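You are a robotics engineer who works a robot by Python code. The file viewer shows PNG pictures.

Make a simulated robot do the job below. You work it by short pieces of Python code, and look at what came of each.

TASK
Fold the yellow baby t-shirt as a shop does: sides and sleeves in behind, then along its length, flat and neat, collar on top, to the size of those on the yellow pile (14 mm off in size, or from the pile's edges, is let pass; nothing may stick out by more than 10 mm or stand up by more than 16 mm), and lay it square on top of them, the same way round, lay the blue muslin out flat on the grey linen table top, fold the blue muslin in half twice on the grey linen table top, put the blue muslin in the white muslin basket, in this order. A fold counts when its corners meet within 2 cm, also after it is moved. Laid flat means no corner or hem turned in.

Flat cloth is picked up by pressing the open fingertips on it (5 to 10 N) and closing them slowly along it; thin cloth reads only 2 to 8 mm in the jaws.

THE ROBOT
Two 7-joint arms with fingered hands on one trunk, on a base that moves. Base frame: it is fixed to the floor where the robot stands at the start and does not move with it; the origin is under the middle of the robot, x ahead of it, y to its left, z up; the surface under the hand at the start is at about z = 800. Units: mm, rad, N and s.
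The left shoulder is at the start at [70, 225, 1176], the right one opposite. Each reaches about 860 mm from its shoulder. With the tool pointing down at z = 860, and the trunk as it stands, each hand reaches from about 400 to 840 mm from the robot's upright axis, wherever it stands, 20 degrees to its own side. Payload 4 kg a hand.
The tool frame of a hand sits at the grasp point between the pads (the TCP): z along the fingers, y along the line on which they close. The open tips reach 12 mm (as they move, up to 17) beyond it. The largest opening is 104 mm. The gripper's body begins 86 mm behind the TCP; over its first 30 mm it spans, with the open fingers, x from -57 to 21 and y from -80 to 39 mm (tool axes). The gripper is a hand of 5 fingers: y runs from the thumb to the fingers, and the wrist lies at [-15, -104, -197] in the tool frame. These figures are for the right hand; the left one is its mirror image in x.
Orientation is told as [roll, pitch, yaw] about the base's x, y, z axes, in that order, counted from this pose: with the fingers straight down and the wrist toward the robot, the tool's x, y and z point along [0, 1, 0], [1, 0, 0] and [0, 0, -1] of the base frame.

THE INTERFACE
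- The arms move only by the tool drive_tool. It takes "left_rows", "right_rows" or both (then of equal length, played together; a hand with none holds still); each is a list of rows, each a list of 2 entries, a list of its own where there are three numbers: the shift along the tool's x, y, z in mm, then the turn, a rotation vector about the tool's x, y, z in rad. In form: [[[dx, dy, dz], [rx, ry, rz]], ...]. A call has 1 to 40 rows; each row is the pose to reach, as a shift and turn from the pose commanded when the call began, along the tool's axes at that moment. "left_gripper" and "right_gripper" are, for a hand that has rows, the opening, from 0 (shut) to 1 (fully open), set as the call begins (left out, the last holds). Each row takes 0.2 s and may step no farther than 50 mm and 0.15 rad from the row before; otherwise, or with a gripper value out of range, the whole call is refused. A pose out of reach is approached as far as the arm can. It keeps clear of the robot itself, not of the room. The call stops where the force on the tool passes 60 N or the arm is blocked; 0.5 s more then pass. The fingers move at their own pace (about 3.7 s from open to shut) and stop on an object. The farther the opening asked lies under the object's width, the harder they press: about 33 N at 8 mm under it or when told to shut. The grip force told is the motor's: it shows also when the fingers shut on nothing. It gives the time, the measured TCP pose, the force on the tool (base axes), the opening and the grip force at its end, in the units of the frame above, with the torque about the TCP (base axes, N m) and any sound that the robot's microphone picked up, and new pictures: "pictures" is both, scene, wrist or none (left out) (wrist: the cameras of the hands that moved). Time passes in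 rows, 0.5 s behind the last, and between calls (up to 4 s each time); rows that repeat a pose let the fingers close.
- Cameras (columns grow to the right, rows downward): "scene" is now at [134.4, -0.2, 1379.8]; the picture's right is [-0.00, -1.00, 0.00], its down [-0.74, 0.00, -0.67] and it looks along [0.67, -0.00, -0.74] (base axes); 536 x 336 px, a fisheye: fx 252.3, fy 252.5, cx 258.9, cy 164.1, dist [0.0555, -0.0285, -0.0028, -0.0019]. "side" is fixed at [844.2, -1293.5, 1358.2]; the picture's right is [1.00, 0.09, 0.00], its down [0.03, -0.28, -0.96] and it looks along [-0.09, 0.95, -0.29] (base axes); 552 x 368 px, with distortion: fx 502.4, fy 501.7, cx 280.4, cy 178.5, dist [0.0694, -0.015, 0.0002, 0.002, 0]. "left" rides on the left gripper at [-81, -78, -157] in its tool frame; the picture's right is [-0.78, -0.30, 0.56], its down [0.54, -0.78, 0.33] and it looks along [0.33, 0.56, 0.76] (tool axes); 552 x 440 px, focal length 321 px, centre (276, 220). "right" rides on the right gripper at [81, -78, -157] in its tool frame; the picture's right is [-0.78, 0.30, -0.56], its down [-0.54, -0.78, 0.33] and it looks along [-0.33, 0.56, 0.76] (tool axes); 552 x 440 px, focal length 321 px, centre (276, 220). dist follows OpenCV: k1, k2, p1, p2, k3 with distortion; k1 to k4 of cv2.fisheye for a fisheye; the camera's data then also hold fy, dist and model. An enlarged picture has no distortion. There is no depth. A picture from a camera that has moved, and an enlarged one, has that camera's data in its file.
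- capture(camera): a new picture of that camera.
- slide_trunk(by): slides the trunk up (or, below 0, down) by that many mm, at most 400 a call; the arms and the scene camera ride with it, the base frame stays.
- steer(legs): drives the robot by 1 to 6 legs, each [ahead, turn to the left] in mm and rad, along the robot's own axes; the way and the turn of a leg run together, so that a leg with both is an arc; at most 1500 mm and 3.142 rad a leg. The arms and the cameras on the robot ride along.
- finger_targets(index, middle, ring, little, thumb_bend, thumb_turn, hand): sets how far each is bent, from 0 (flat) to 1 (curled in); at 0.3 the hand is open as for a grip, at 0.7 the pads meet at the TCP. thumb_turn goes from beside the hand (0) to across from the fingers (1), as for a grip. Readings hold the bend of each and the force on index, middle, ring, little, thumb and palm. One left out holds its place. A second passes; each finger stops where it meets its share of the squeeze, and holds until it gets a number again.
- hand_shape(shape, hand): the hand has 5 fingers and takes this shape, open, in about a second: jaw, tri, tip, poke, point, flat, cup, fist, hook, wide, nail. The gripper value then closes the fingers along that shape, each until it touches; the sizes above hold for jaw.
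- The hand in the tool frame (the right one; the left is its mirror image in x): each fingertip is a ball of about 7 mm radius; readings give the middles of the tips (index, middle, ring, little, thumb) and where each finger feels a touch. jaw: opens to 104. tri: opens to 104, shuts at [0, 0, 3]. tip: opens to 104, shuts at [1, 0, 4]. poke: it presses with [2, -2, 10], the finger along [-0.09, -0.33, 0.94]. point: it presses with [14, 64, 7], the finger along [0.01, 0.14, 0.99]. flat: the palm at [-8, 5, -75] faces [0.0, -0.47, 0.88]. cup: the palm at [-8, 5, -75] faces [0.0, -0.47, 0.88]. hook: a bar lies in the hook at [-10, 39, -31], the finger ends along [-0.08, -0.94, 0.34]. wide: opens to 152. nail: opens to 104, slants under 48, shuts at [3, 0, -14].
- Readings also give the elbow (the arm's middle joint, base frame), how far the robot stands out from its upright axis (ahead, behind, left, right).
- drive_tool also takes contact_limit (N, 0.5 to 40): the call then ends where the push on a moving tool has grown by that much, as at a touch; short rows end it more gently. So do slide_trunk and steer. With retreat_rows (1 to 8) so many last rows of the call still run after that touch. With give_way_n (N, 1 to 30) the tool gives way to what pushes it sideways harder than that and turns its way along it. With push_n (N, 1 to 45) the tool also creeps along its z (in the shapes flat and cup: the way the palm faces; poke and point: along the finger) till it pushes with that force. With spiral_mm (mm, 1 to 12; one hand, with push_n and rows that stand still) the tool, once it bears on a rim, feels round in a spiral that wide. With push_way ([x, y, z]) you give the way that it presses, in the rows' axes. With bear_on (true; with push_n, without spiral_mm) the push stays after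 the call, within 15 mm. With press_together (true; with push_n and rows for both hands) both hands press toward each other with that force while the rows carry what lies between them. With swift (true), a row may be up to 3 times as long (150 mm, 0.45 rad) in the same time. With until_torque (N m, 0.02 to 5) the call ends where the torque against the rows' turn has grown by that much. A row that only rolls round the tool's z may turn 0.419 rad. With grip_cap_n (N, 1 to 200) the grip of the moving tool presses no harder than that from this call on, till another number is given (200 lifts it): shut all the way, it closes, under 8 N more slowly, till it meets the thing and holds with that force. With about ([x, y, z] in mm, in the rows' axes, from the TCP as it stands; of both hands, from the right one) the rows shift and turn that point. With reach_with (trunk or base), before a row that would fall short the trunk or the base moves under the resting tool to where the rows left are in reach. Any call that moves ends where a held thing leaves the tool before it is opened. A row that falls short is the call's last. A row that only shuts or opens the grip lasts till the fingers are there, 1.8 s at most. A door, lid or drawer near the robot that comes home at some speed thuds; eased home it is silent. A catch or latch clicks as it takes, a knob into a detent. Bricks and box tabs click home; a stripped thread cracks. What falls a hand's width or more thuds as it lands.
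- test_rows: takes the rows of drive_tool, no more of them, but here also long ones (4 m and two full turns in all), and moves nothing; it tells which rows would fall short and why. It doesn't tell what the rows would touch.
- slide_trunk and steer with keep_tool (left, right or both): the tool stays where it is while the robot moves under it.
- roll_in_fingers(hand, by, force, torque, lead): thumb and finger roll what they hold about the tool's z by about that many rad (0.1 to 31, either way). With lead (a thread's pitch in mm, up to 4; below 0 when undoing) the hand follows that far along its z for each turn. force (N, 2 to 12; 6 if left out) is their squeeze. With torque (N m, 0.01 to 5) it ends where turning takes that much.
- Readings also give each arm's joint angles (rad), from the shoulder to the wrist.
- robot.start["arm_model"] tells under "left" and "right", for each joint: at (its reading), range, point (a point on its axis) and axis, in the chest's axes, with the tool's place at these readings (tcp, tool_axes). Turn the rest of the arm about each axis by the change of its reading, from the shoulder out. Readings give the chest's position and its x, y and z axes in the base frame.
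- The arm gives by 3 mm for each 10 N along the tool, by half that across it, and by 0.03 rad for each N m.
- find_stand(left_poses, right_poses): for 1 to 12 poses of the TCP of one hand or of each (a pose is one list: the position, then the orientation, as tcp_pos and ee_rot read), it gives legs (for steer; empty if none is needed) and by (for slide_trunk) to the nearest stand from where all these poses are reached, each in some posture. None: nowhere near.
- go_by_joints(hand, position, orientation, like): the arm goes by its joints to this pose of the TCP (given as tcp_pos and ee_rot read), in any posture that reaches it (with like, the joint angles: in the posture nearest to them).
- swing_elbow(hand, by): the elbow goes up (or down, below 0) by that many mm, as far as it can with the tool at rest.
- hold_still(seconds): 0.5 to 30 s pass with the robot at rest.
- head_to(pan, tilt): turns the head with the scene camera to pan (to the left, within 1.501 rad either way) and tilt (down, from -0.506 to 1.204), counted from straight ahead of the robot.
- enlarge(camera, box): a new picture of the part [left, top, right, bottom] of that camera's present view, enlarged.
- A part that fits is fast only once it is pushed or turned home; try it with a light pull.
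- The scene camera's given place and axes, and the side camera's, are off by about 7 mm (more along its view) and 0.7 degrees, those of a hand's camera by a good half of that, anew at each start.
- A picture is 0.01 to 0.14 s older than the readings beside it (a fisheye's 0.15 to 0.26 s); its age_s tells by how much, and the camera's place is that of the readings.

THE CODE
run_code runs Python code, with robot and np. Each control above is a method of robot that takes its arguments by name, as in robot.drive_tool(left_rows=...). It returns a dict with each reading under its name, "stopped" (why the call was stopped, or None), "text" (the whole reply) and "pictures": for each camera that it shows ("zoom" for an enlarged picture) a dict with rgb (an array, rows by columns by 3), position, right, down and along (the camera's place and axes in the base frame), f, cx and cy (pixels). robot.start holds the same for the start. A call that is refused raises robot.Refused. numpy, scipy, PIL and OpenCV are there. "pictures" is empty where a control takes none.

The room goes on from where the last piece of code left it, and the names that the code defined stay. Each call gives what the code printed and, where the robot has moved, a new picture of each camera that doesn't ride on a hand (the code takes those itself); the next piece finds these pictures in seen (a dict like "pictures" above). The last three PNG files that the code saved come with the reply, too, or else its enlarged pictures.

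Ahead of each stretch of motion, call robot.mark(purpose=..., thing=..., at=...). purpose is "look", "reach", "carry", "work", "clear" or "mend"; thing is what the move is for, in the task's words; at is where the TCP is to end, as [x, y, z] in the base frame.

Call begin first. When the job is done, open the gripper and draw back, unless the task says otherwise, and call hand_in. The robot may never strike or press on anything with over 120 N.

Request:
begin()

```text
The code runs in /workdir/runs/start0.
time: 0.0
left_tcp_pos: [562.1, 238.5, 1107.7]
left_ee_rot: [0.0, -0.002, 0.0]
left_ft_force: [0.0, 0.0, 0.0]
left_moment: [0.0, 0.0, 0.0]
left_gripper_width: 103.6
left_grasp_force: 0.1
left_shape: jaw
left_bend: [0.3, 0.3, 0.3, 0.3, 0.3, 0.97]
left_finger forces: [0.0, 0.0, 0.0, 0.0, 0.0, 0.0]
left_fingertips: [[-5.8, 58.2, 3.3], [11.0, 59.1, 4.6], [28.7, 60.2, -0.7], [42.3, 56.4, -19.1], [0.0, -59.0, 1.8]]
left_joint angles: [1.278, 0.798, -0.75, 1.885, 1.004, -1.782, 0.759]
left_elbow: [304.0, 452.0, 1121.0]
right_tcp_pos: [514.3, -178.6, 1075.4]
right_ee_rot: [0.002, 0.0, -0.002]
right_ft_force: [0.0, 0.0, 0.0]
right_moment: [0.0, 0.0, 0.0]
right_gripper_width: 103.6
right_grasp_force: 0.1
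right_shape: jaw
right_bend: [0.3, 0.3, 0.3, 0.3, 0.3, 0.97]
right_finger forces: [0.1, 0.0, 0.0, 0.0, 0.0, 0.0]
right_fingertips: [[6.2, 58.0, 3.4], [-10.8, 58.3, 4.5], [-27.8, 58.8, 0.0], [-43.6, 56.7, -19.0], [0.2, -59.2, 1.6]]
right_joint angles: [1.773, 0.909, -1.482, 2.096, 1.204, -1.48, 1.194]
right_elbow: [284.0, -473.0, 1222.0]
trunk travel left (down, up): [-671.0, 269.0]
robot x, y, heading: [3.2, -1.8, 0.001]
stands out: [640.0, 270.0, 530.0, 540.0]
chest position: [0.2, -0.0, 1176.3]
chest axes: [[1.0, 0.0, -0.0002], [0.0, 1.0, 0.0], [0.0002, 0.0, 1.0]]
head pan, tilt: [-0.002, 0.84]
at 0 s; pictures: scene, side
```

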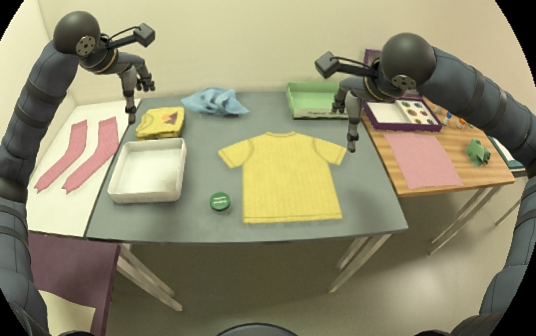

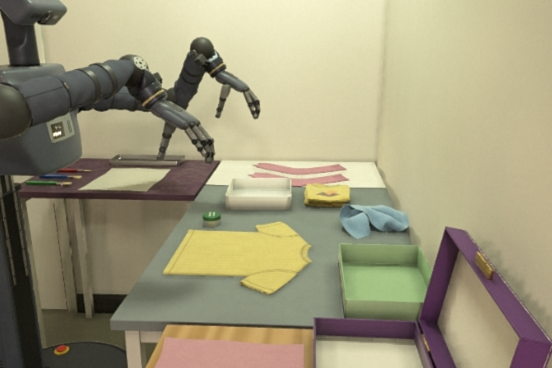

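```python
import numpy as np, cv2
from PIL import Image
print(robot.start.keys())
for k,v in robot.start['pictures'].items():
    print(k,{a:(b if a!='rgb' else b.shape) for a,b in v.items()})
print(robot.start['arm_model'])
def sv(p,name,scale=1):
    im=Image.fromarray(p['rgb'] if isinstance(p,dict) else p)
    if scale!=1: im=im.resize((int(im.width*scale),int(im.height*scale)),Image.LANCZOS)
    im.save(name)
r=robot.enlarge(camera='scene',box=[200,110,370,240]); z1=r['pictures']['zoom']; sv(z1,'z1.png')
print({a:(b if a!='rgb' else b.shape) for a,b in z1.items()})
r=robot.enlarge(camera='scene',box=[120,90,200,150]); z2=r['pictures']['zoom']; sv(z2,'z2.png')
r=robot.enlarge(camera='scene',box=[170,70,270,130]); z3=r['pictures']['zoom']; sv(z3,'z3.png')
print(r['text'])
```

```text
dict_keys(['stopped', 'text', 'time', 'left_tcp_pos', 'left_ee_rot', 'left_ft_force', 'left_moment', 'left_gripper_width', 'left_grasp_force', 'left_shape', 'left_bend', 'left_finger forces', 'left_fingertips', 'left_joint angles', 'left_elbow', 'right_tcp_pos', 'right_ee_rot', 'right_ft_force', 'right_moment', 'right_gripper_width', 'right_grasp_force', 'right_shape', 'right_bend', 'right_finger forces', 'right_fingertips', 'right_joint angles', 'right_elbow', 'trunk travel left (down, up)', 'robot x, y, heading', 'stands out', 'chest position', 'chest axes', 'head pan, tilt', 'pictures', 'arm_model'])
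scene {'position': array([ 1.3440e+02, -2.0000e-01,  1.3798e+03]), 'right': array([-0.0022, -1.    ,  0.    ]), 'down': array([-0.7448,  0.0016, -0.6673]), 'along': array([ 0.6673, -0.0015, -0.7448]), 'f': 252.3, 'cx': 258.9, 'cy': 164.1, 'fy': 252.5, 'dist': array([ 0.0555, -0.0285, -0.0028, -0.0019]), 'model': 'fisheye', 'age_s': 0.232, 'rgb': (336, 536, 3)}
right {'position': array([ 437. ,  -98.7, 1232.9]), 'right': array([ 0.2948, -0.7775,  0.5554]), 'down': array([-0.778 , -0.5328, -0.3328]), 'along': array([ 0.5547, -0.334 , -0.762 ]), 'f': 321.3, 'cx': 276.0, 'cy': 220.0, 'age_s': 0.035, 'rgb': (440, 552, 3)}
left {'position': array([ 483.7,  156.7, 1264.5]), 'right': array([-0.2965, -0.7756, -0.5572]), 'down': array([-0.7758,  0.5359, -0.333 ]), 'along': array([ 0.5568,  0.3336, -0.7606]), 'f': 321.3, 'cx': 276.0, 'cy': 220.0, 'age_s': 0.041, 'rgb': (440, 552, 3)}
side {'position': array([  844.2, -1293.5,  1358.2]), 'right': array([0.9956, 0.0935, 0.    ]), 'down': array([ 0.0266, -0.2838, -0.9585]), 'along': array([-0.0896,  0.9543, -0.2851]), 'f': 502.4, 'cx': 280.4, 'cy': 178.5, 'fy': 501.7, 'dist': array([ 0.0694, -0.015 ,  0.0002,  0.002 ,  0.    ]), 'model': 'radial', 'age_s': 0.033, 'rgb': (368, 552, 3)}
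{'left': {'at': [1.27793, 0.79762, -0.74997, 1.88461, 1.00409, -1.78216, 0.75957], 'range': [[-1.15192, 2.96706], [-0.40143, 2.56563], [-2.56563, 2.56563], [0.03491, 2.51327], [-2.86234, 2.86234], [-2.00713, 2.00713], [-3.00197, 3.00197]], 'point': [[69.8, 155.0, 0.1], [69.8, 225.0, 0.1], [136.0, 295.8, -19.9], [304.0, 451.6, -55.2], [364.4, 395.5, 3.4], [456.9, 253.5, 128.8], [490.1, 253.5, 84.9]], 'axis': [[0.0, -1.0, 0.0], [0.2885, 0.0, 0.9575], [-0.6687, -0.7157, 0.2015], [0.3048, -0.511, -0.8037], [-0.4387, 0.6737, -0.5947], [-0.5496, -0.7247, -0.4155], [-0.6032, 0.0001, 0.7976]], 'slides': [False, False, False, False, False, False, False], 'tcp': [561.7, 238.5, -68.3], 'tool_axes': [[0.0005, 1.0, 0.0003], [1.0, -0.0005, 0.0017], [0.0017, 0.0003, -1.0]]}, 'right': {'at': [1.77256, 0.90897, -1.48213, 2.09666, 1.20358, -1.48004, 1.19433], 'range': [[-1.15192, 2.96706], [-0.40143, 2.56563], [-2.56563, 2.56563], [0.03491, 2.51327], [-2.86234, 2.86234], [-2.00713, 2.00713], [-3.00197, 3.00197]], 'point': [[69.8, -155.0, 0.1], [69.8, -225.0, 0.1], [129.4, -303.1, 12.3], [283.5, -473.1, 45.6], [336.0, -388.8, 65.1], [409.4, -193.7, 96.6], [442.5, -193.7, 52.6]], 'axis': [[0.0, -1.0, 0.0], [0.2006, 0.0, -0.9797], [0.602, -0.7889, 0.1233], [-0.2682, -0.0544, 0.9618], [0.3482, 0.9254, 0.1495], [0.742, -0.3695, 0.5593], [0.602, 0.0003, -0.7985]], 'slides': [False, False, False, False, False, False, False], 'tcp': [513.9, -178.6, -100.6], 'tool_axes': [[0.0015, 1.0, 0.0015], [1.0, -0.0015, 0.0003], [0.0003, 0.0015, -1.0]]}}
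{'position': array([ 1.3440e+02, -2.0000e-01,  1.3798e+03]), 'right': array([-0.0022, -1.    ,  0.    ]), 'down': array([-0.7448,  0.0016, -0.6673]), 'along': array([ 0.6673, -0.0015, -0.7448]), 'f': 741.1, 'cx': 180.1, 'cy': 231.9, 'age_s': 0.232, 'rgb': (536, 536, 3)}
4.97 times; it has an f, cx and cy of its own
at 0 s; pictures: z1.png, z2.png, z3.png
```

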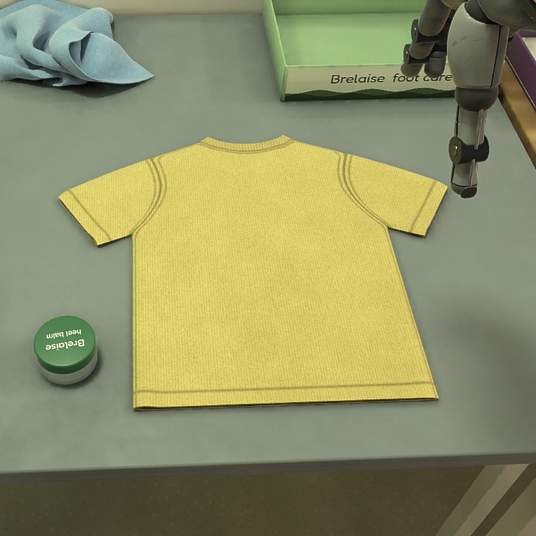

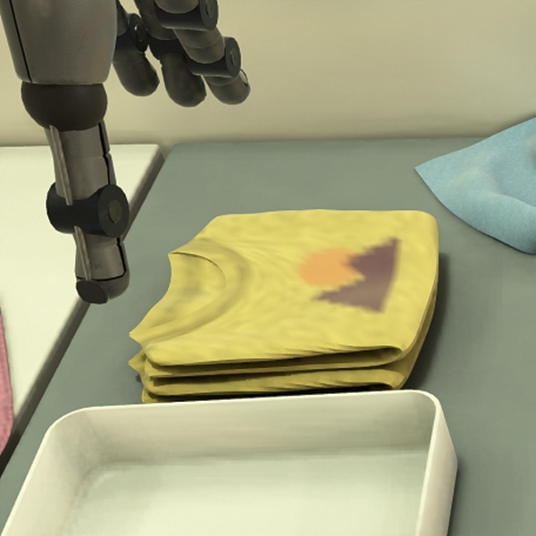

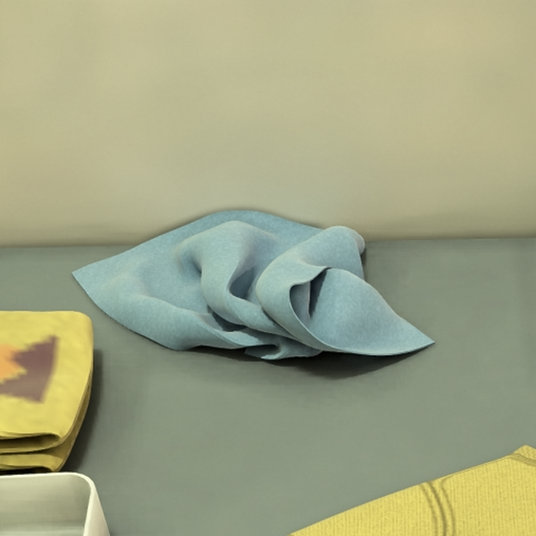

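```python
r=robot.enlarge(camera='side',box=[290,165,370,225]); s2=r['pictures']['zoom']; sv(s2,'s2.png')
L0=robot.capture(camera='left')['pictures']['left']; R0=robot.capture(camera='right')['pictures']['right']
sv(L0,'L0.png',1.6); sv(R0,'R0.png',1.6)
```

```text
at 0 s; pictures: s2.png, L0.png, R0.png
```

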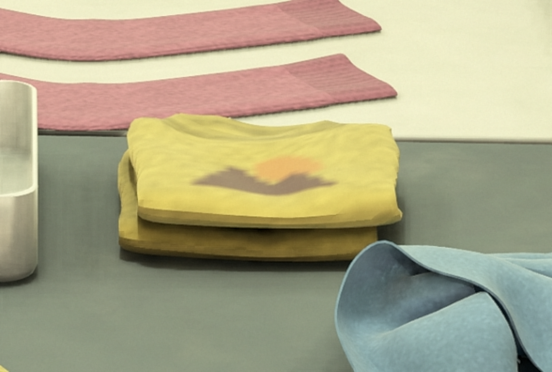

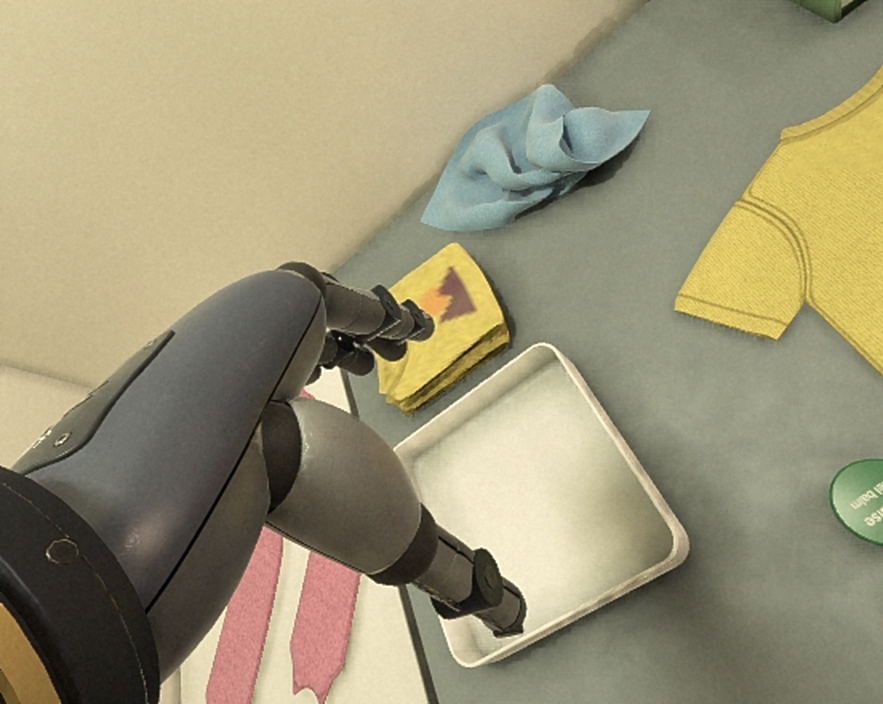

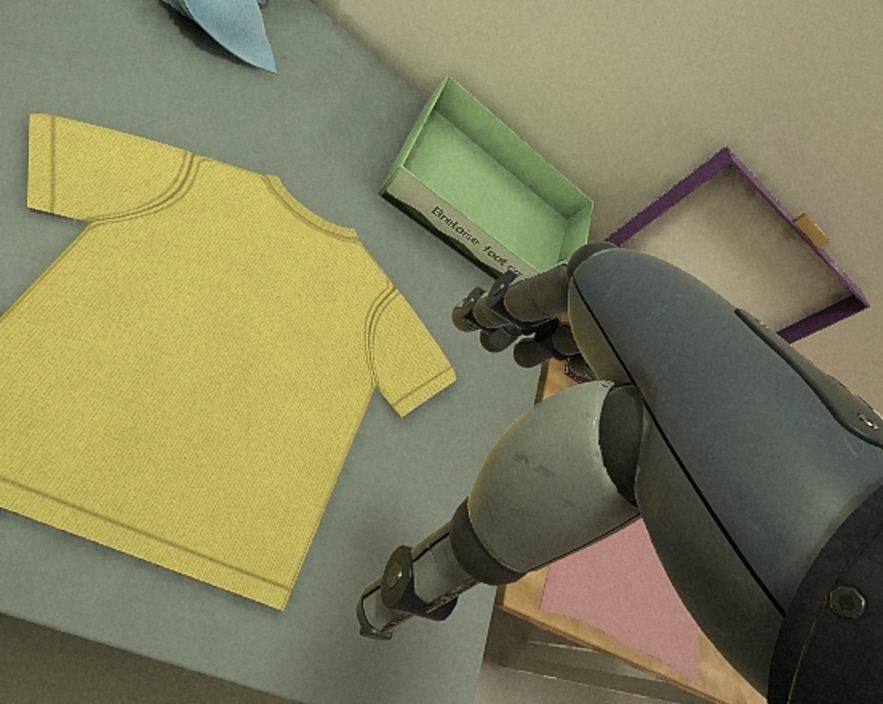

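```python
from scipy.spatial.transform import Rotation as Rot
from PIL import ImageDraw
def proj(p,P):
    P=np.asarray(P,float); d=P-p['position']
    x=d@p['right']; y=d@p['down']; z=d@p['along']
    z=np.where(np.abs(z)<1e-6,1e-6,z)
    a=x/z; b=y/z
    fx=p['f']; fy=p.get('fy',fx)
    m=p.get('model')
    if m=='fisheye':
        rr=np.hypot(x,y)+1e-12; th=np.arctan2(rr,z); k=p['dist']
        td=th*(1+k[0]*th**2+k[1]*th**4+k[2]*th**6+k[3]*th**8)
        a=x/rr*td; b=y/rr*td
    elif m=='radial':
        k=p['dist']; r2=a*a+b*b; s=1+k[0]*r2+k[1]*r2**2+k[4]*r2**3
        a,b=a*s+2*k[2]*a*b+k[3]*(r2+2*a*a), b*s+k[2]*(r2+2*b*b)+2*k[3]*a*b
    u=fx*a+p['cx']; v=fy*b+p['cy']
    if m!='fisheye':
        u=np.where(z>0,u,-1e4); v=np.where(z>0,v,-1e4)
    return np.stack([u,v],-1)
def ray(p,u,v):
    fx=p['f']; fy=p.get('fy',fx); m=p.get('model')
    K=np.array([[fx,0,p['cx']],[0,fy,p['cy']],[0,0,1.]])
    pt=np.array([[[u,v]]],float)
    if m=='fisheye': a,b=cv2.fisheye.undistortPoints(pt,K,np.array(p['dist']))[0,0]
    elif m=='radial': a,b=cv2.undistortPoints(pt,K,np.array(p['dist']))[0,0]
    else: a,b=(u-p['cx'])/fx,(v-p['cy'])/fy
    d=a*p['right']+b*p['down']+p['along']; return d/np.linalg.norm(d)
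def onz(p,u,v,z=800):
    d=ray(p,u,v); return p['position']+d*(z-p['position'][2])/d[2]
def tri(obs):
    A=np.zeros((3,3));b=np.zeros(3)
    for p,u,v in obs:
        d=ray(p,u,v); M=np.eye(3)-np.outer(d,d); A+=M; b+=M@p['position']
    X=np.linalg.solve(A,b)
    res=[np.linalg.norm(np.cross(X-p['position'],ray(p,u,v))) for p,u,v in obs]
    return X.round(1),np.round(res,1)
def ortho(p,x0,x1,y0,y1,z=800,s=1.5,grid=50,name=None,pts=None):
    H=int((x1-x0)*s); W=int((y1-y0)*s)
    xs=x1-(np.arange(H)+.5)/s; ys=y1-(np.arange(W)+.5)/s
    X,Y=np.meshgrid(xs,ys,indexing='ij')
    uv=proj(p,np.stack([X,Y,np.full_like(X,z)],-1)).astype(np.float32)
    im=cv2.remap(np.ascontiguousarray(p['rgb']),uv[...,0],uv[...,1],cv2.INTER_CUBIC)
    raw=im.copy()
    I=Image.fromarray(im); D=ImageDraw.Draw(I,'RGBA')
    if grid:
        for x in np.arange(np.ceil(x0/grid)*grid,x1+1,grid):
            D.line([(0,(x1-x)*s),(W,(x1-x)*s)],fill=(255,0,0,70)); D.text((2,(x1-x)*s),'%d'%x,fill=(255,255,255,255))
        for y in np.arange(np.ceil(y0/grid)*grid,y1+1,grid):
            D.line([((y1-y)*s,0),((y1-y)*s,H)],fill=(255,0,0,70)); D.text(((y1-y)*s+2,H-12),'%d'%y,fill=(255,255,255,255))
    if pts is not None:
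        for q in pts:
            u,v=(y1-q[1])*s,(x1-q[0])*s; D.ellipse([u-3,v-3,u+3,v+3],outline=(0,0,255,255))
    if name: I.save(name)
    return raw
S0=robot.start['pictures']['scene']; D0=robot.start['pictures']['side']
ortho(S0,300,1150,-500,600,s=1,name='o1.png')
ortho(z1,380,850,-320,200,s=1.8,name='o2.png')
ortho(R0,380,850,-320,200,s=1.8,name='o3.png')
```

```text
at 0 s; pictures: o1.png, o2.png, o3.png
```

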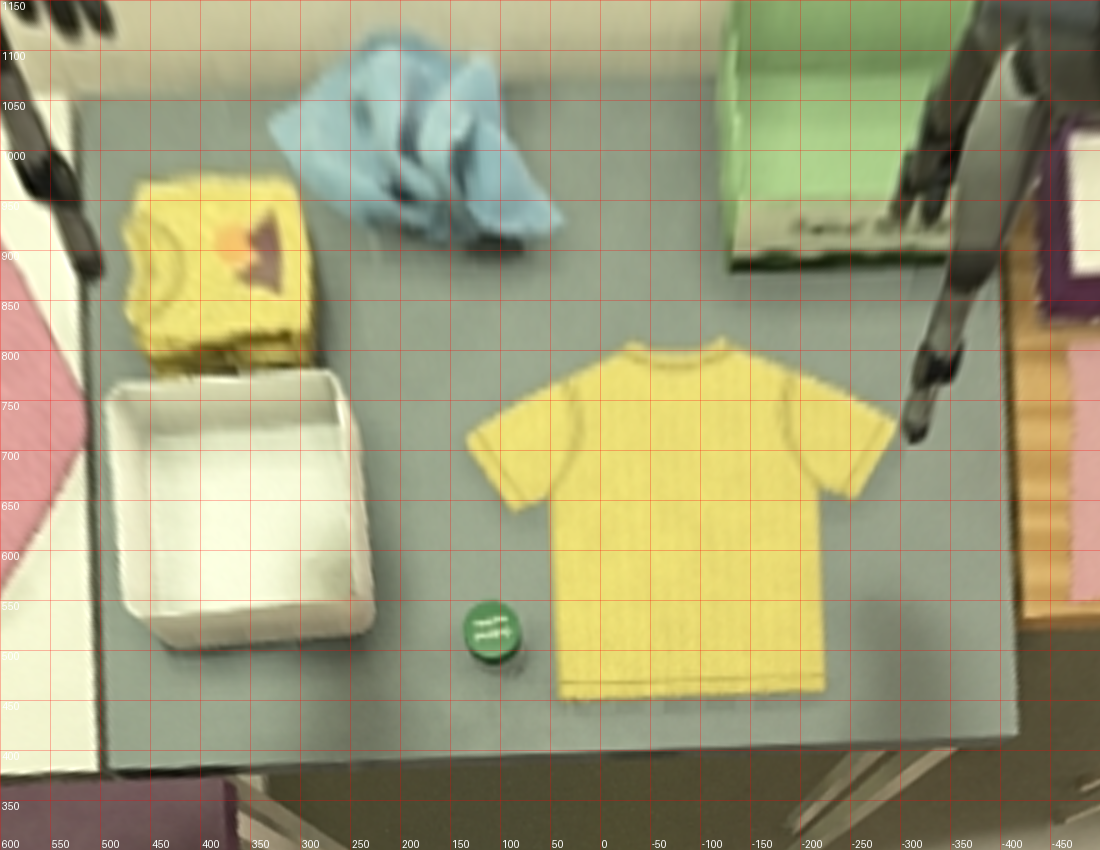

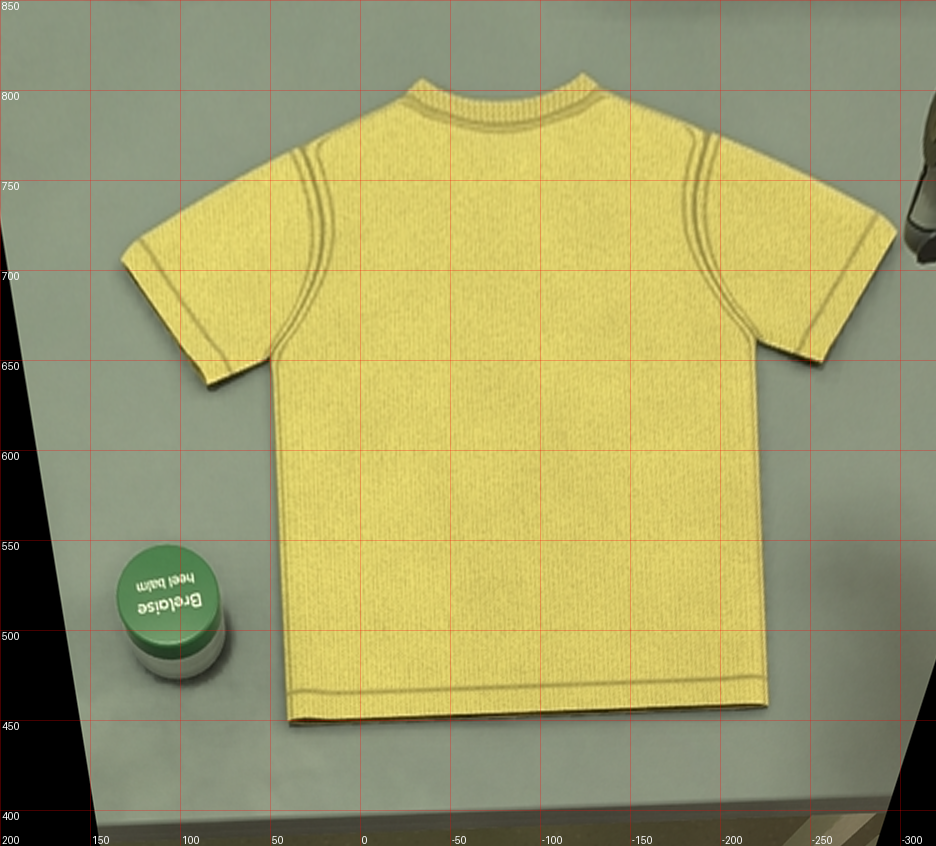

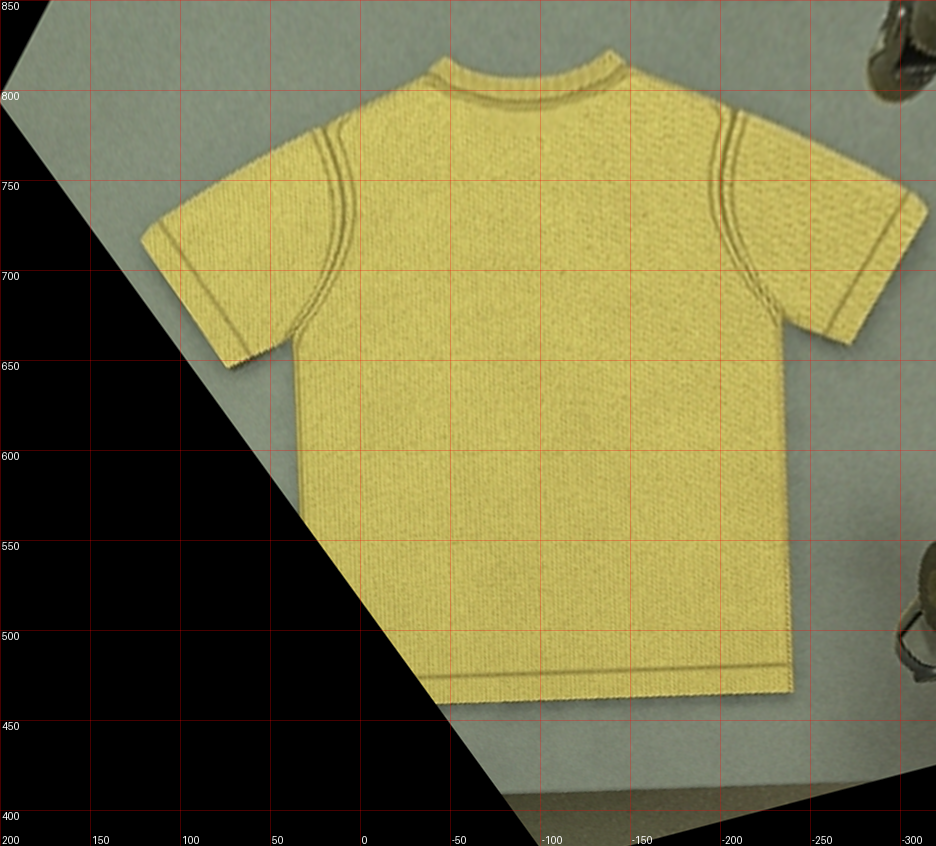

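```python
s1=robot.enlarge(camera='side',box=[155,195,325,305])['pictures']['zoom']; sv(s1,'s1.png',1.8)
lz=robot.enlarge(camera='left',box=[220,140,340,270])['pictures']['zoom']; sv(lz,'lz.png',1.6)
ortho(L0,480,1100,-150,520,s=1.5,name='o3.png')
print(s1['rgb'].shape, lz['rgb'].shape)
```

```text
(372, 552, 3) (440, 552, 3)
at 0 s; pictures: s1.png, lz.png, o3.png
```

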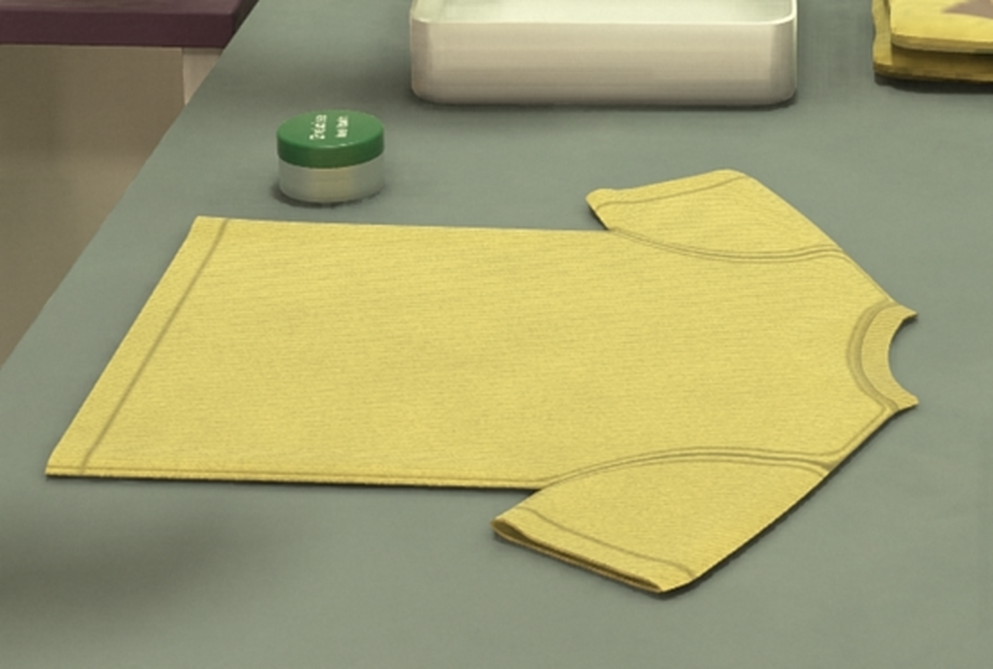

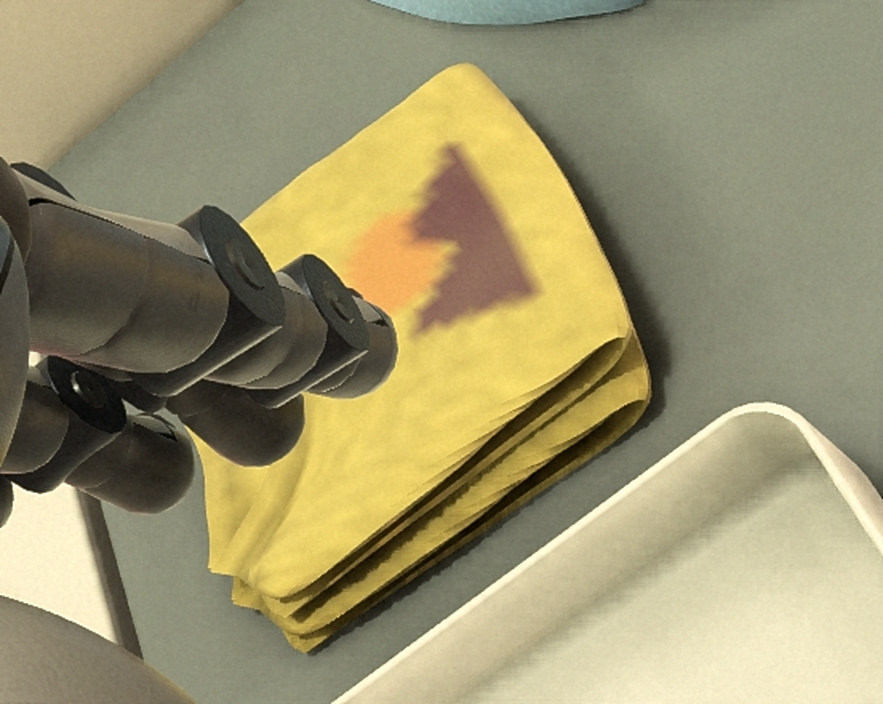

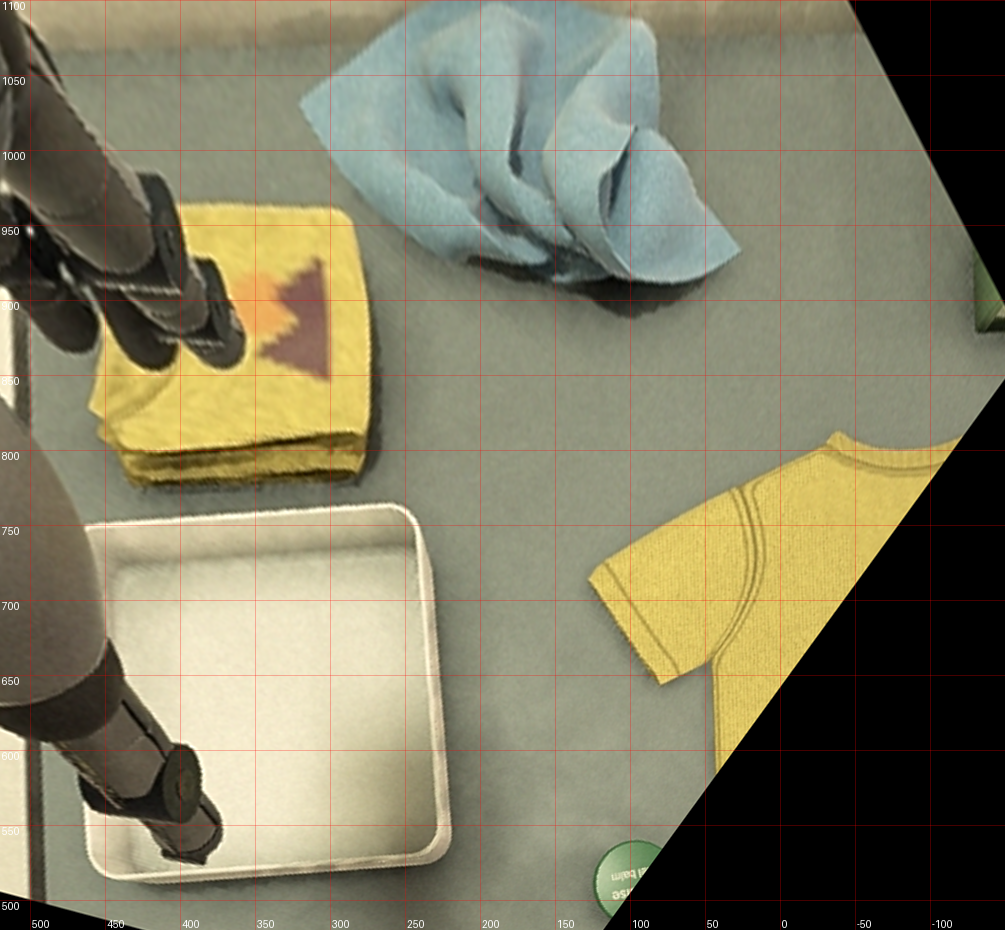

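```python
from scipy.optimize import least_squares
def o2pix(p,u,v,x1,y1,s,z=800): return proj(p,np.array([x1-v/s,y1-u/s,z]))
OBS=[]
def add(cam,p,name,u,v,sig=1.0): OBS.append((cam,p,name,float(u),float(v),sig))
for n,(u,v) in dict(lst=(122,260),lsl=(208,386),la=(271,357),hl=(289,720),hr=(768,706),ra=(757,339),rsl=(822,363),rst=(896,232),cl=(422,78),cr=(583,72)).items(): add('scene',z1,n,*o2pix(z1,u,v,850,200,1.8))
for n,(u,v) in dict(lst=(141,240),lsl=(228,368),la=(293,340),hr=(793,692),ra=(783,319),rsl=(851,345),rst=(929,210),cl=(446,56),cr=(611,50)).items(): add('right',R0,n,*o2pix(R0,u,v,850,200,1.8),0.7)
for n,(u,v) in dict(lst=(589,580),lsl=(661,684),la=(711,660),cl=(838,432),mr=(741,251),ml=(300,105)).items(): add('left',L0,n,*o2pix(L0,u,v,1100,520,1.5),0.7)
for n,(u,v) in dict(hl=(197,216),hr=(46,472),ra=(535,489),rsl=(491,523),rst=(664,592),cr=(918,403),cl=(917,314),lst=(730,169),lsl=(588,195),la=(611,231)).items(): add('side',s1,n,u/1.8-.5,v/1.8-.5,2)
add('scene',z3,'mr',435,343,2);add('scene',z3,'ml',72,273,2);add('right',R0,'mr',276/1.6-.5,72/1.6-.5,1)
add('scene',z2,'p1',398,237,3);add('scene',z2,'p2',383,312,3);add('left',lz,'p1',455/1.6,144/1.6,2);add('left',lz,'p2',538/1.6,293/1.6,2)
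add('side',s2,'p1',336,184,4);add('side',s2,'p2',190,185,4)
add('scene',z2,'pc',129,335,2);add('left',lz,'pc',209/1.6,570/1.6,2)
CAMS=['scene','side','left','right']
CAL={c:np.zeros(6) for c in CAMS}
def cor(cam,p,c=None):
    c=CAL[cam] if c is None else c
    M=np.stack([p['right'],p['down'],p['along']],1)
    q=dict(p); q['position']=p['position']+M@c[:3]
    M2=M@Rot.from_rotvec(c[3:]).as_matrix()
    q['right'],q['down'],q['along']=M2.T
    return q
def BA(OBS,flat=(),known={},zt=None):
    names=sorted({o[2] for o in OBS})
    X0=[]
    for n in names:
        ob=[(o[1],o[3],o[4]) for o in OBS if o[2]==n]
        X0.append(known[n][0] if n in known else tri(ob)[0])
    def f(w):
        r=[];cs={c:w[6*i:6*i+6] for i,c in enumerate(CAMS)};X=dict(zip(names,w[25:].reshape(-1,3)))
        for cam,p,n,u,v,sg in OBS: r+=list((proj(cor(cam,p,cs[cam]),X[n])-[u,v])/sg)
        for c in CAMS:
            k=1 if c in('scene','side') else .55
            r+=list(cs[c][:3]/(np.array([3.5,3.5,6])*k))+list(cs[c][3:]/(0.007*k))
        for n in flat: r.append((X[n][2]-w[24])/1.5)
        for n,(P,sg) in known.items(): r+=list((X[n]-P)/sg)
        r.append((w[24]-805)/10 if zt is None else (w[24]-zt)/.7)
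        return np.array(r)
    w=np.concatenate([np.zeros(24),[803],np.ravel(X0)])
    s=least_squares(f,w,loss='soft_l1',x_scale=np.concatenate([[1,1,1,.002,.002,.002]*4,np.ones(len(w)-24)]))
    for i,c in enumerate(CAMS): CAL[c]=s.x[6*i:6*i+6]; print(c,CAL[c][:3].round(1),np.degrees(CAL[c][3:]).round(2))
    print('z',s.x[24],'cost',s.cost)
    return dict(zip(names,s.x[25:].reshape(-1,3)))
FL=['lst','la','hl','hr','ra','rst','cl','cr']
PT=BA(OBS,FL)
for n,v in PT.items(): print(n,v.round(1))
zt=PT['p1'][2]
ortho(cor('scene',z2),740,990,240,500,z=zt,s=3,grid=20,name='o1.png')
ortho(cor('left',lz),740,990,240,500,z=zt,s=3,grid=20,name='o2.png')
ortho(cor('side',s2),740,990,240,500,z=zt,s=3,grid=20,name='o3.png')
```

```text
scene [ 1.6 -2.1  0.7] [0.19 0.51 0.06]
side [ 0.6 -1.1 -1.8] [-0.    0.04 -0.26]
left [ 0.3 -0.3 -5.2] [ 0.03  0.07 -0.11]
right [-3.1 -0.   1. ] [-0.1  -0.29  0.08]
z 798.9903491023393 cost 11.754160873792257
cl [814.3 -44.2 799. ]
cr [ 818.2 -135.1  798.7]
hl [455.2  32.4 799.7]
hr [ 463.6 -236.1  798.1]
la [659.8  41.3 797.9]
lsl [642.4  76.  800.5]
lst [712.9 124.1 799.8]
ml [1038.6  321.6  793.5]
mr [934.1  21.9 799.9]
p1 [892.5 292.7 835.4]
p2 [816.9 287.  835.3]
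pc [809.5 443.9 823.6]
ra [ 668.4 -230.8  799.1]
rsl [ 653.9 -266.8  801. ]
rst [ 728.4 -309.8  799.4]
at 0 s; pictures: o1.png, o2.png, o3.png
```

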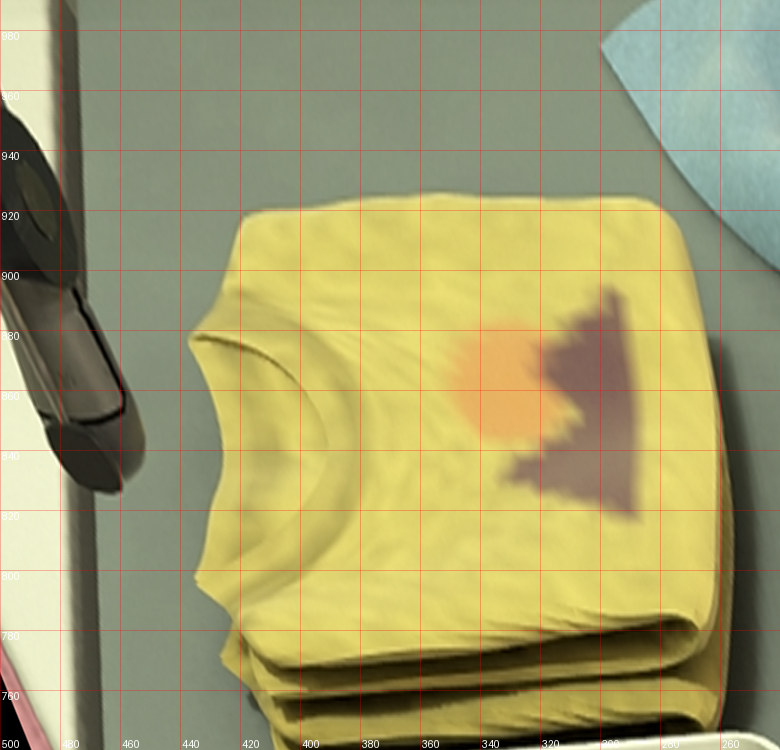

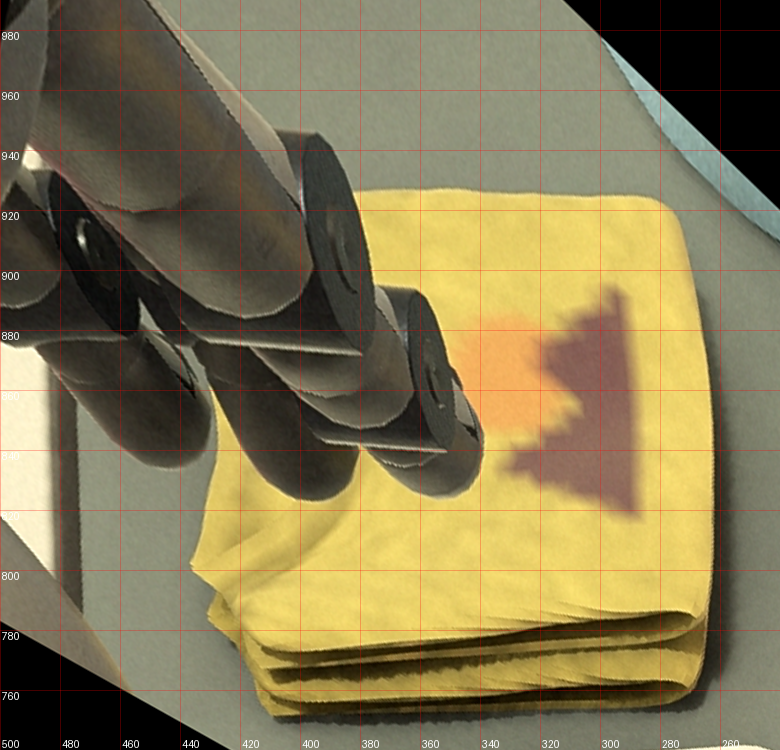

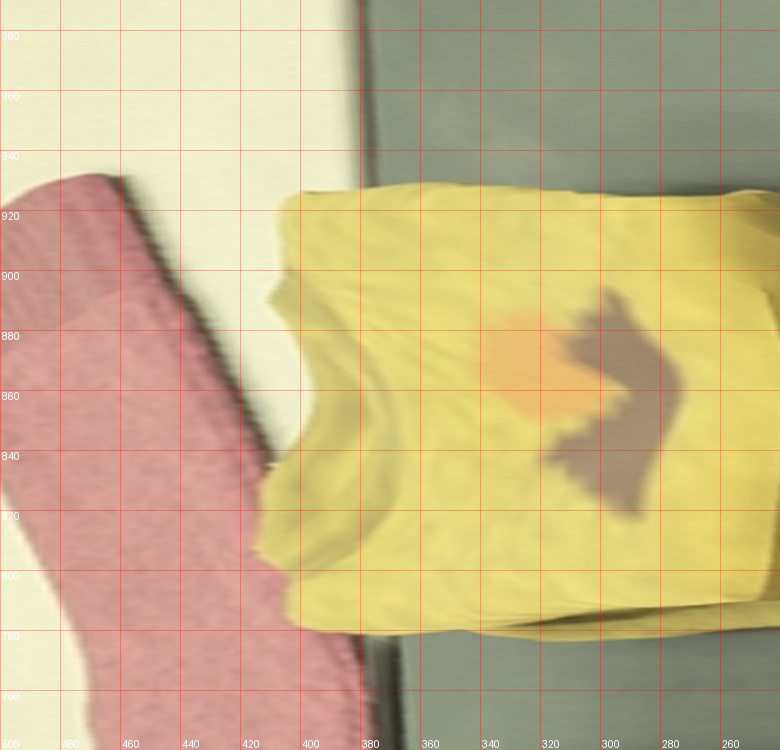

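```python
from scipy.spatial.transform import Slerp
from scipy.interpolate import PchipInterpolator, CubicSpline
RB=np.array([[0,1,0],[1,0,0],[0,0,-1.]]).T
def RPY(e): return Rot.from_euler('xyz',e).as_matrix()@RB
def toRPY(R): return Rot.from_matrix(R@RB.T).as_euler('xyz')
def ORI(yaw,lean=0,side=0):
    # yaw in deg; lean>0: body of the hand leans to the finger side (+y tool), <0 to the thumb/wrist side
    return Rot.from_euler('z',yaw,degrees=True).as_matrix()@Rot.from_euler('x',side,degrees=True).as_matrix()@Rot.from_euler('y',lean,degrees=True).as_matrix()@RB
ST={'r':robot.start}
CMD={h:(np.array(robot.start[h+'_tcp_pos'],float),RPY(robot.start[h+'_ee_rot'])) for h in('left','right')}
def meas(h): r=ST['r']; return np.array(r[h+'_tcp_pos'],float),RPY(r[h+'_ee_rot'])
def resync(h):
    p,R=meas(h); F=R.T@np.array(ST['r'][h+'_ft_force'],float)
    CMD[h]=(p-R@(F*np.array([.15,.15,.3])),R)
def rows(h,path,frm=None):
    p0,R0_=frm or CMD[h]
    return [[(R0_.T@(np.asarray(p)-p0)).round(2).tolist(),Rot.from_matrix(R0_.T@R).as_rotvec().round(4).tolist()] for p,R in path]
def curve(keys,n,ease=True):
    # keys: list of (pos,R), first = start; smooth path in n rows
    P=np.array([k[0] for k in keys],float); Rs=Rot.from_matrix(np.array([k[1] for k in keys]))
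    d=[max(np.linalg.norm(P[i+1]-P[i]),300*(Rs[i].inv()*Rs[i+1]).magnitude(),1e-3) for i in range(len(P)-1)]
    t=np.concatenate([[0],np.cumsum(d)]); t/=t[-1]
    s=np.arange(1,n+1)/n
    if ease: s=0.45*s+0.55*(0.5-0.5*np.cos(np.pi*s))
    s=np.clip(s,0,1)
    f=PchipInterpolator(t,P); sl=Slerp(t,Rs)
    return [(f(x),sl(x).as_matrix()) for x in s]
def nrows(keys,v=40,w=.12):
    P=np.array([k[0] for k in keys],float); Rs=Rot.from_matrix(np.array([k[1] for k in keys]))
    d=sum(max(np.linalg.norm(P[i+1]-P[i])/v,(Rs[i].inv()*Rs[i+1]).magnitude()/w) for i in range(len(P)-1))
    return max(2,int(np.ceil(d*1.32)))
def show(r,hs=('left','right')):
    print('t',r['time'],'stopped',r['stopped'])
    for h in hs:
        print(' ',h,r[h+'_tcp_pos'],np.round(r[h+'_ee_rot'],2),'F',r[h+'_ft_force'],'w',r[h+'_gripper_width'],'g',r[h+'_grasp_force'],'ff',r[h+'_finger forces'])
def play(L=None,R=None,lg=None,rg=None,quiet=False,**kw):
    a=dict(kw)
    if L is not None: a['left_rows']=rows('left',L)
    if R is not None: a['right_rows']=rows('right',R)
    if lg is not None: a['left_gripper']=lg
    if rg is not None: a['right_gripper']=rg
    r=robot.drive_tool(**a); ST['r']=r
    for h,P in(('left',L),('right',R)):
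        if P is None: continue
        if r['stopped'] or 'push_n' in kw or 'give_way_n' in kw: resync(h)
        else:
            CMD[h]=(np.array(P[-1][0],float),P[-1][1])
            e=np.linalg.norm(meas(h)[0]-CMD[h][0])
            if e>6: print('!! off by',h,e)
    if not quiet: show(r,[h for h,P in(('left',L),('right',R)) if P is not None])
    return r
def plan(L=None,R=None,n=None,v=40,w=.12,ease=True):
    K={h:[CMD[h]]+list(k) for h,k in(('left',L),('right',R)) if k is not None}
    n=n or max(nrows(k,v,w) for k in K.values())
    return {h[0].upper():curve(k,n,ease) for h,k in K.items()}
def go(L=None,R=None,n=None,v=40,w=.12,ease=True,**kw): return play(**plan(L,R,n,v,w,ease),**kw)
def test(L=None,R=None):
    a={}
    if L is not None: a['left_rows']=rows('left',L)
    if R is not None: a['right_rows']=rows('right',R)
    t=robot.test_rows(**a); print(t['text']); return t
def tipsW(h):
    p,R=meas(h); return p+np.array(ST['r'][h+'_fingertips'])@R.T
def cap(c): return cor(c,robot.capture(camera=c)['pictures'][c])
def zoom(c,box): return cor(c,robot.enlarge(camera=c,box=[int(round(b)) for b in box])['pictures']['zoom'])
def zoomat(c,P,half):
    p=cap(c); u,v=proj(p,np.array(P,float)); H,W=p['rgb'].shape[:2]
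    return zoom(c,[max(0,u-half),max(0,v-half),min(W,u+half),min(H,v+half)])
SO=np.array([459.4,-101.9]); TH=1.9
def S(u,v,z):
    c,s=np.cos(np.radians(TH)),np.sin(np.radians(TH)); return np.array([SO[0]+c*u-s*v,SO[1]+s*u+c*v,z])
def toS(P):
    c,s=np.cos(np.radians(TH)),np.sin(np.radians(TH)); d=np.asarray(P)[...,:2]-SO; return np.stack([c*d[...,0]+s*d[...,1],-s*d[...,0]+c*d[...,1]],-1)
for n in ['hl','hr','la','ra','lsl','rsl','lst','rst','cl','cr']: print(n,toS(PT[n]).round(1))
# right fold
Lp=[(S(25,-117,850),ORI(-90+TH)),(S(25,-117,812),ORI(-90+TH)),(S(25,-75,850),ORI(-90+TH,-20)),(S(25,-45,825),ORI(-90+TH,-35))]
Rp=[(S(250,-190,850),ORI(90+TH)),(S(250,-190,812),ORI(90+TH)),(S(250,-75,915),ORI(90+TH,20)),(S(250,25,825),ORI(90+TH,35))]
t=test(Lp,Rp); print({k:v for k,v in t.items() if k!='text'})
```

```text
hl [  0.3 134.4]
hr [  -0.3 -134.3]
la [205.  136.5]
ra [ 204.6 -135.8]
lsl [188.8 171.8]
rsl [ 188.9 -171.2]
lst [260.8 217.4]
rst [ 261.9 -216.7]
cl [356.6  45.9]
cr [357.5 -45.1]
right hand would fall short: row 1, 2, 3, 4 (row 1: the arm is stretched; short by 43.0 mm and 0.209 rad; no clear posture reaches the last pose from here; it does with the base 100.0 mm ahead and 0.0 to the left; it does with the tool turned by [0.017, -0.436, 0.297] rad about the base axes; with reach_with the robot looks for a place from which the rows are in reach)
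left fingertips at the last pose, as now bent (base frame): [[481.0, -195.0, 856.0], [498.0, -196.0, 856.0], [515.0, -194.0, 859.0], [529.0, -180.0, 873.0], [484.0, -99.0, 790.0]]
right fingertips at the last pose, as now bent (base frame): [[701.0, -23.0, 789.0], [718.0, -22.0, 788.0], [735.0, -19.0, 791.0], [749.0, -10.0, 808.0], [710.0, -118.0, 857.0]]
{'stopped': None, 'right hand would fall short': 'row 1, 2, 3, 4 (row 1: the arm is stretched; short by 43.0 mm and 0.209 rad; no clear posture reaches the last pose from here; it does with the base 100.0 mm ahead and 0.0 to the left; it does with the tool turned by [0.017, -0.436, 0.297] rad about the base axes; with reach_with the robot looks for a place from which the rows are in reach)', 'left fingertips at the last pose, as now bent (base frame)': [[481.0, -195.0, 856.0], [498.0, -196.0, 856.0], [515.0, -194.0, 859.0], [529.0, -180.0, 873.0], [484.0, -99.0, 790.0]], 'right fingertips at the last pose, as now bent (base frame)': [[701.0, -23.0, 789.0], [718.0, -22.0, 788.0], [735.0, -19.0, 791.0], [749.0, -10.0, 808.0], [710.0, -118.0, 857.0]], 'pictures': {}}
at 0 s; pictures: scene, side
```

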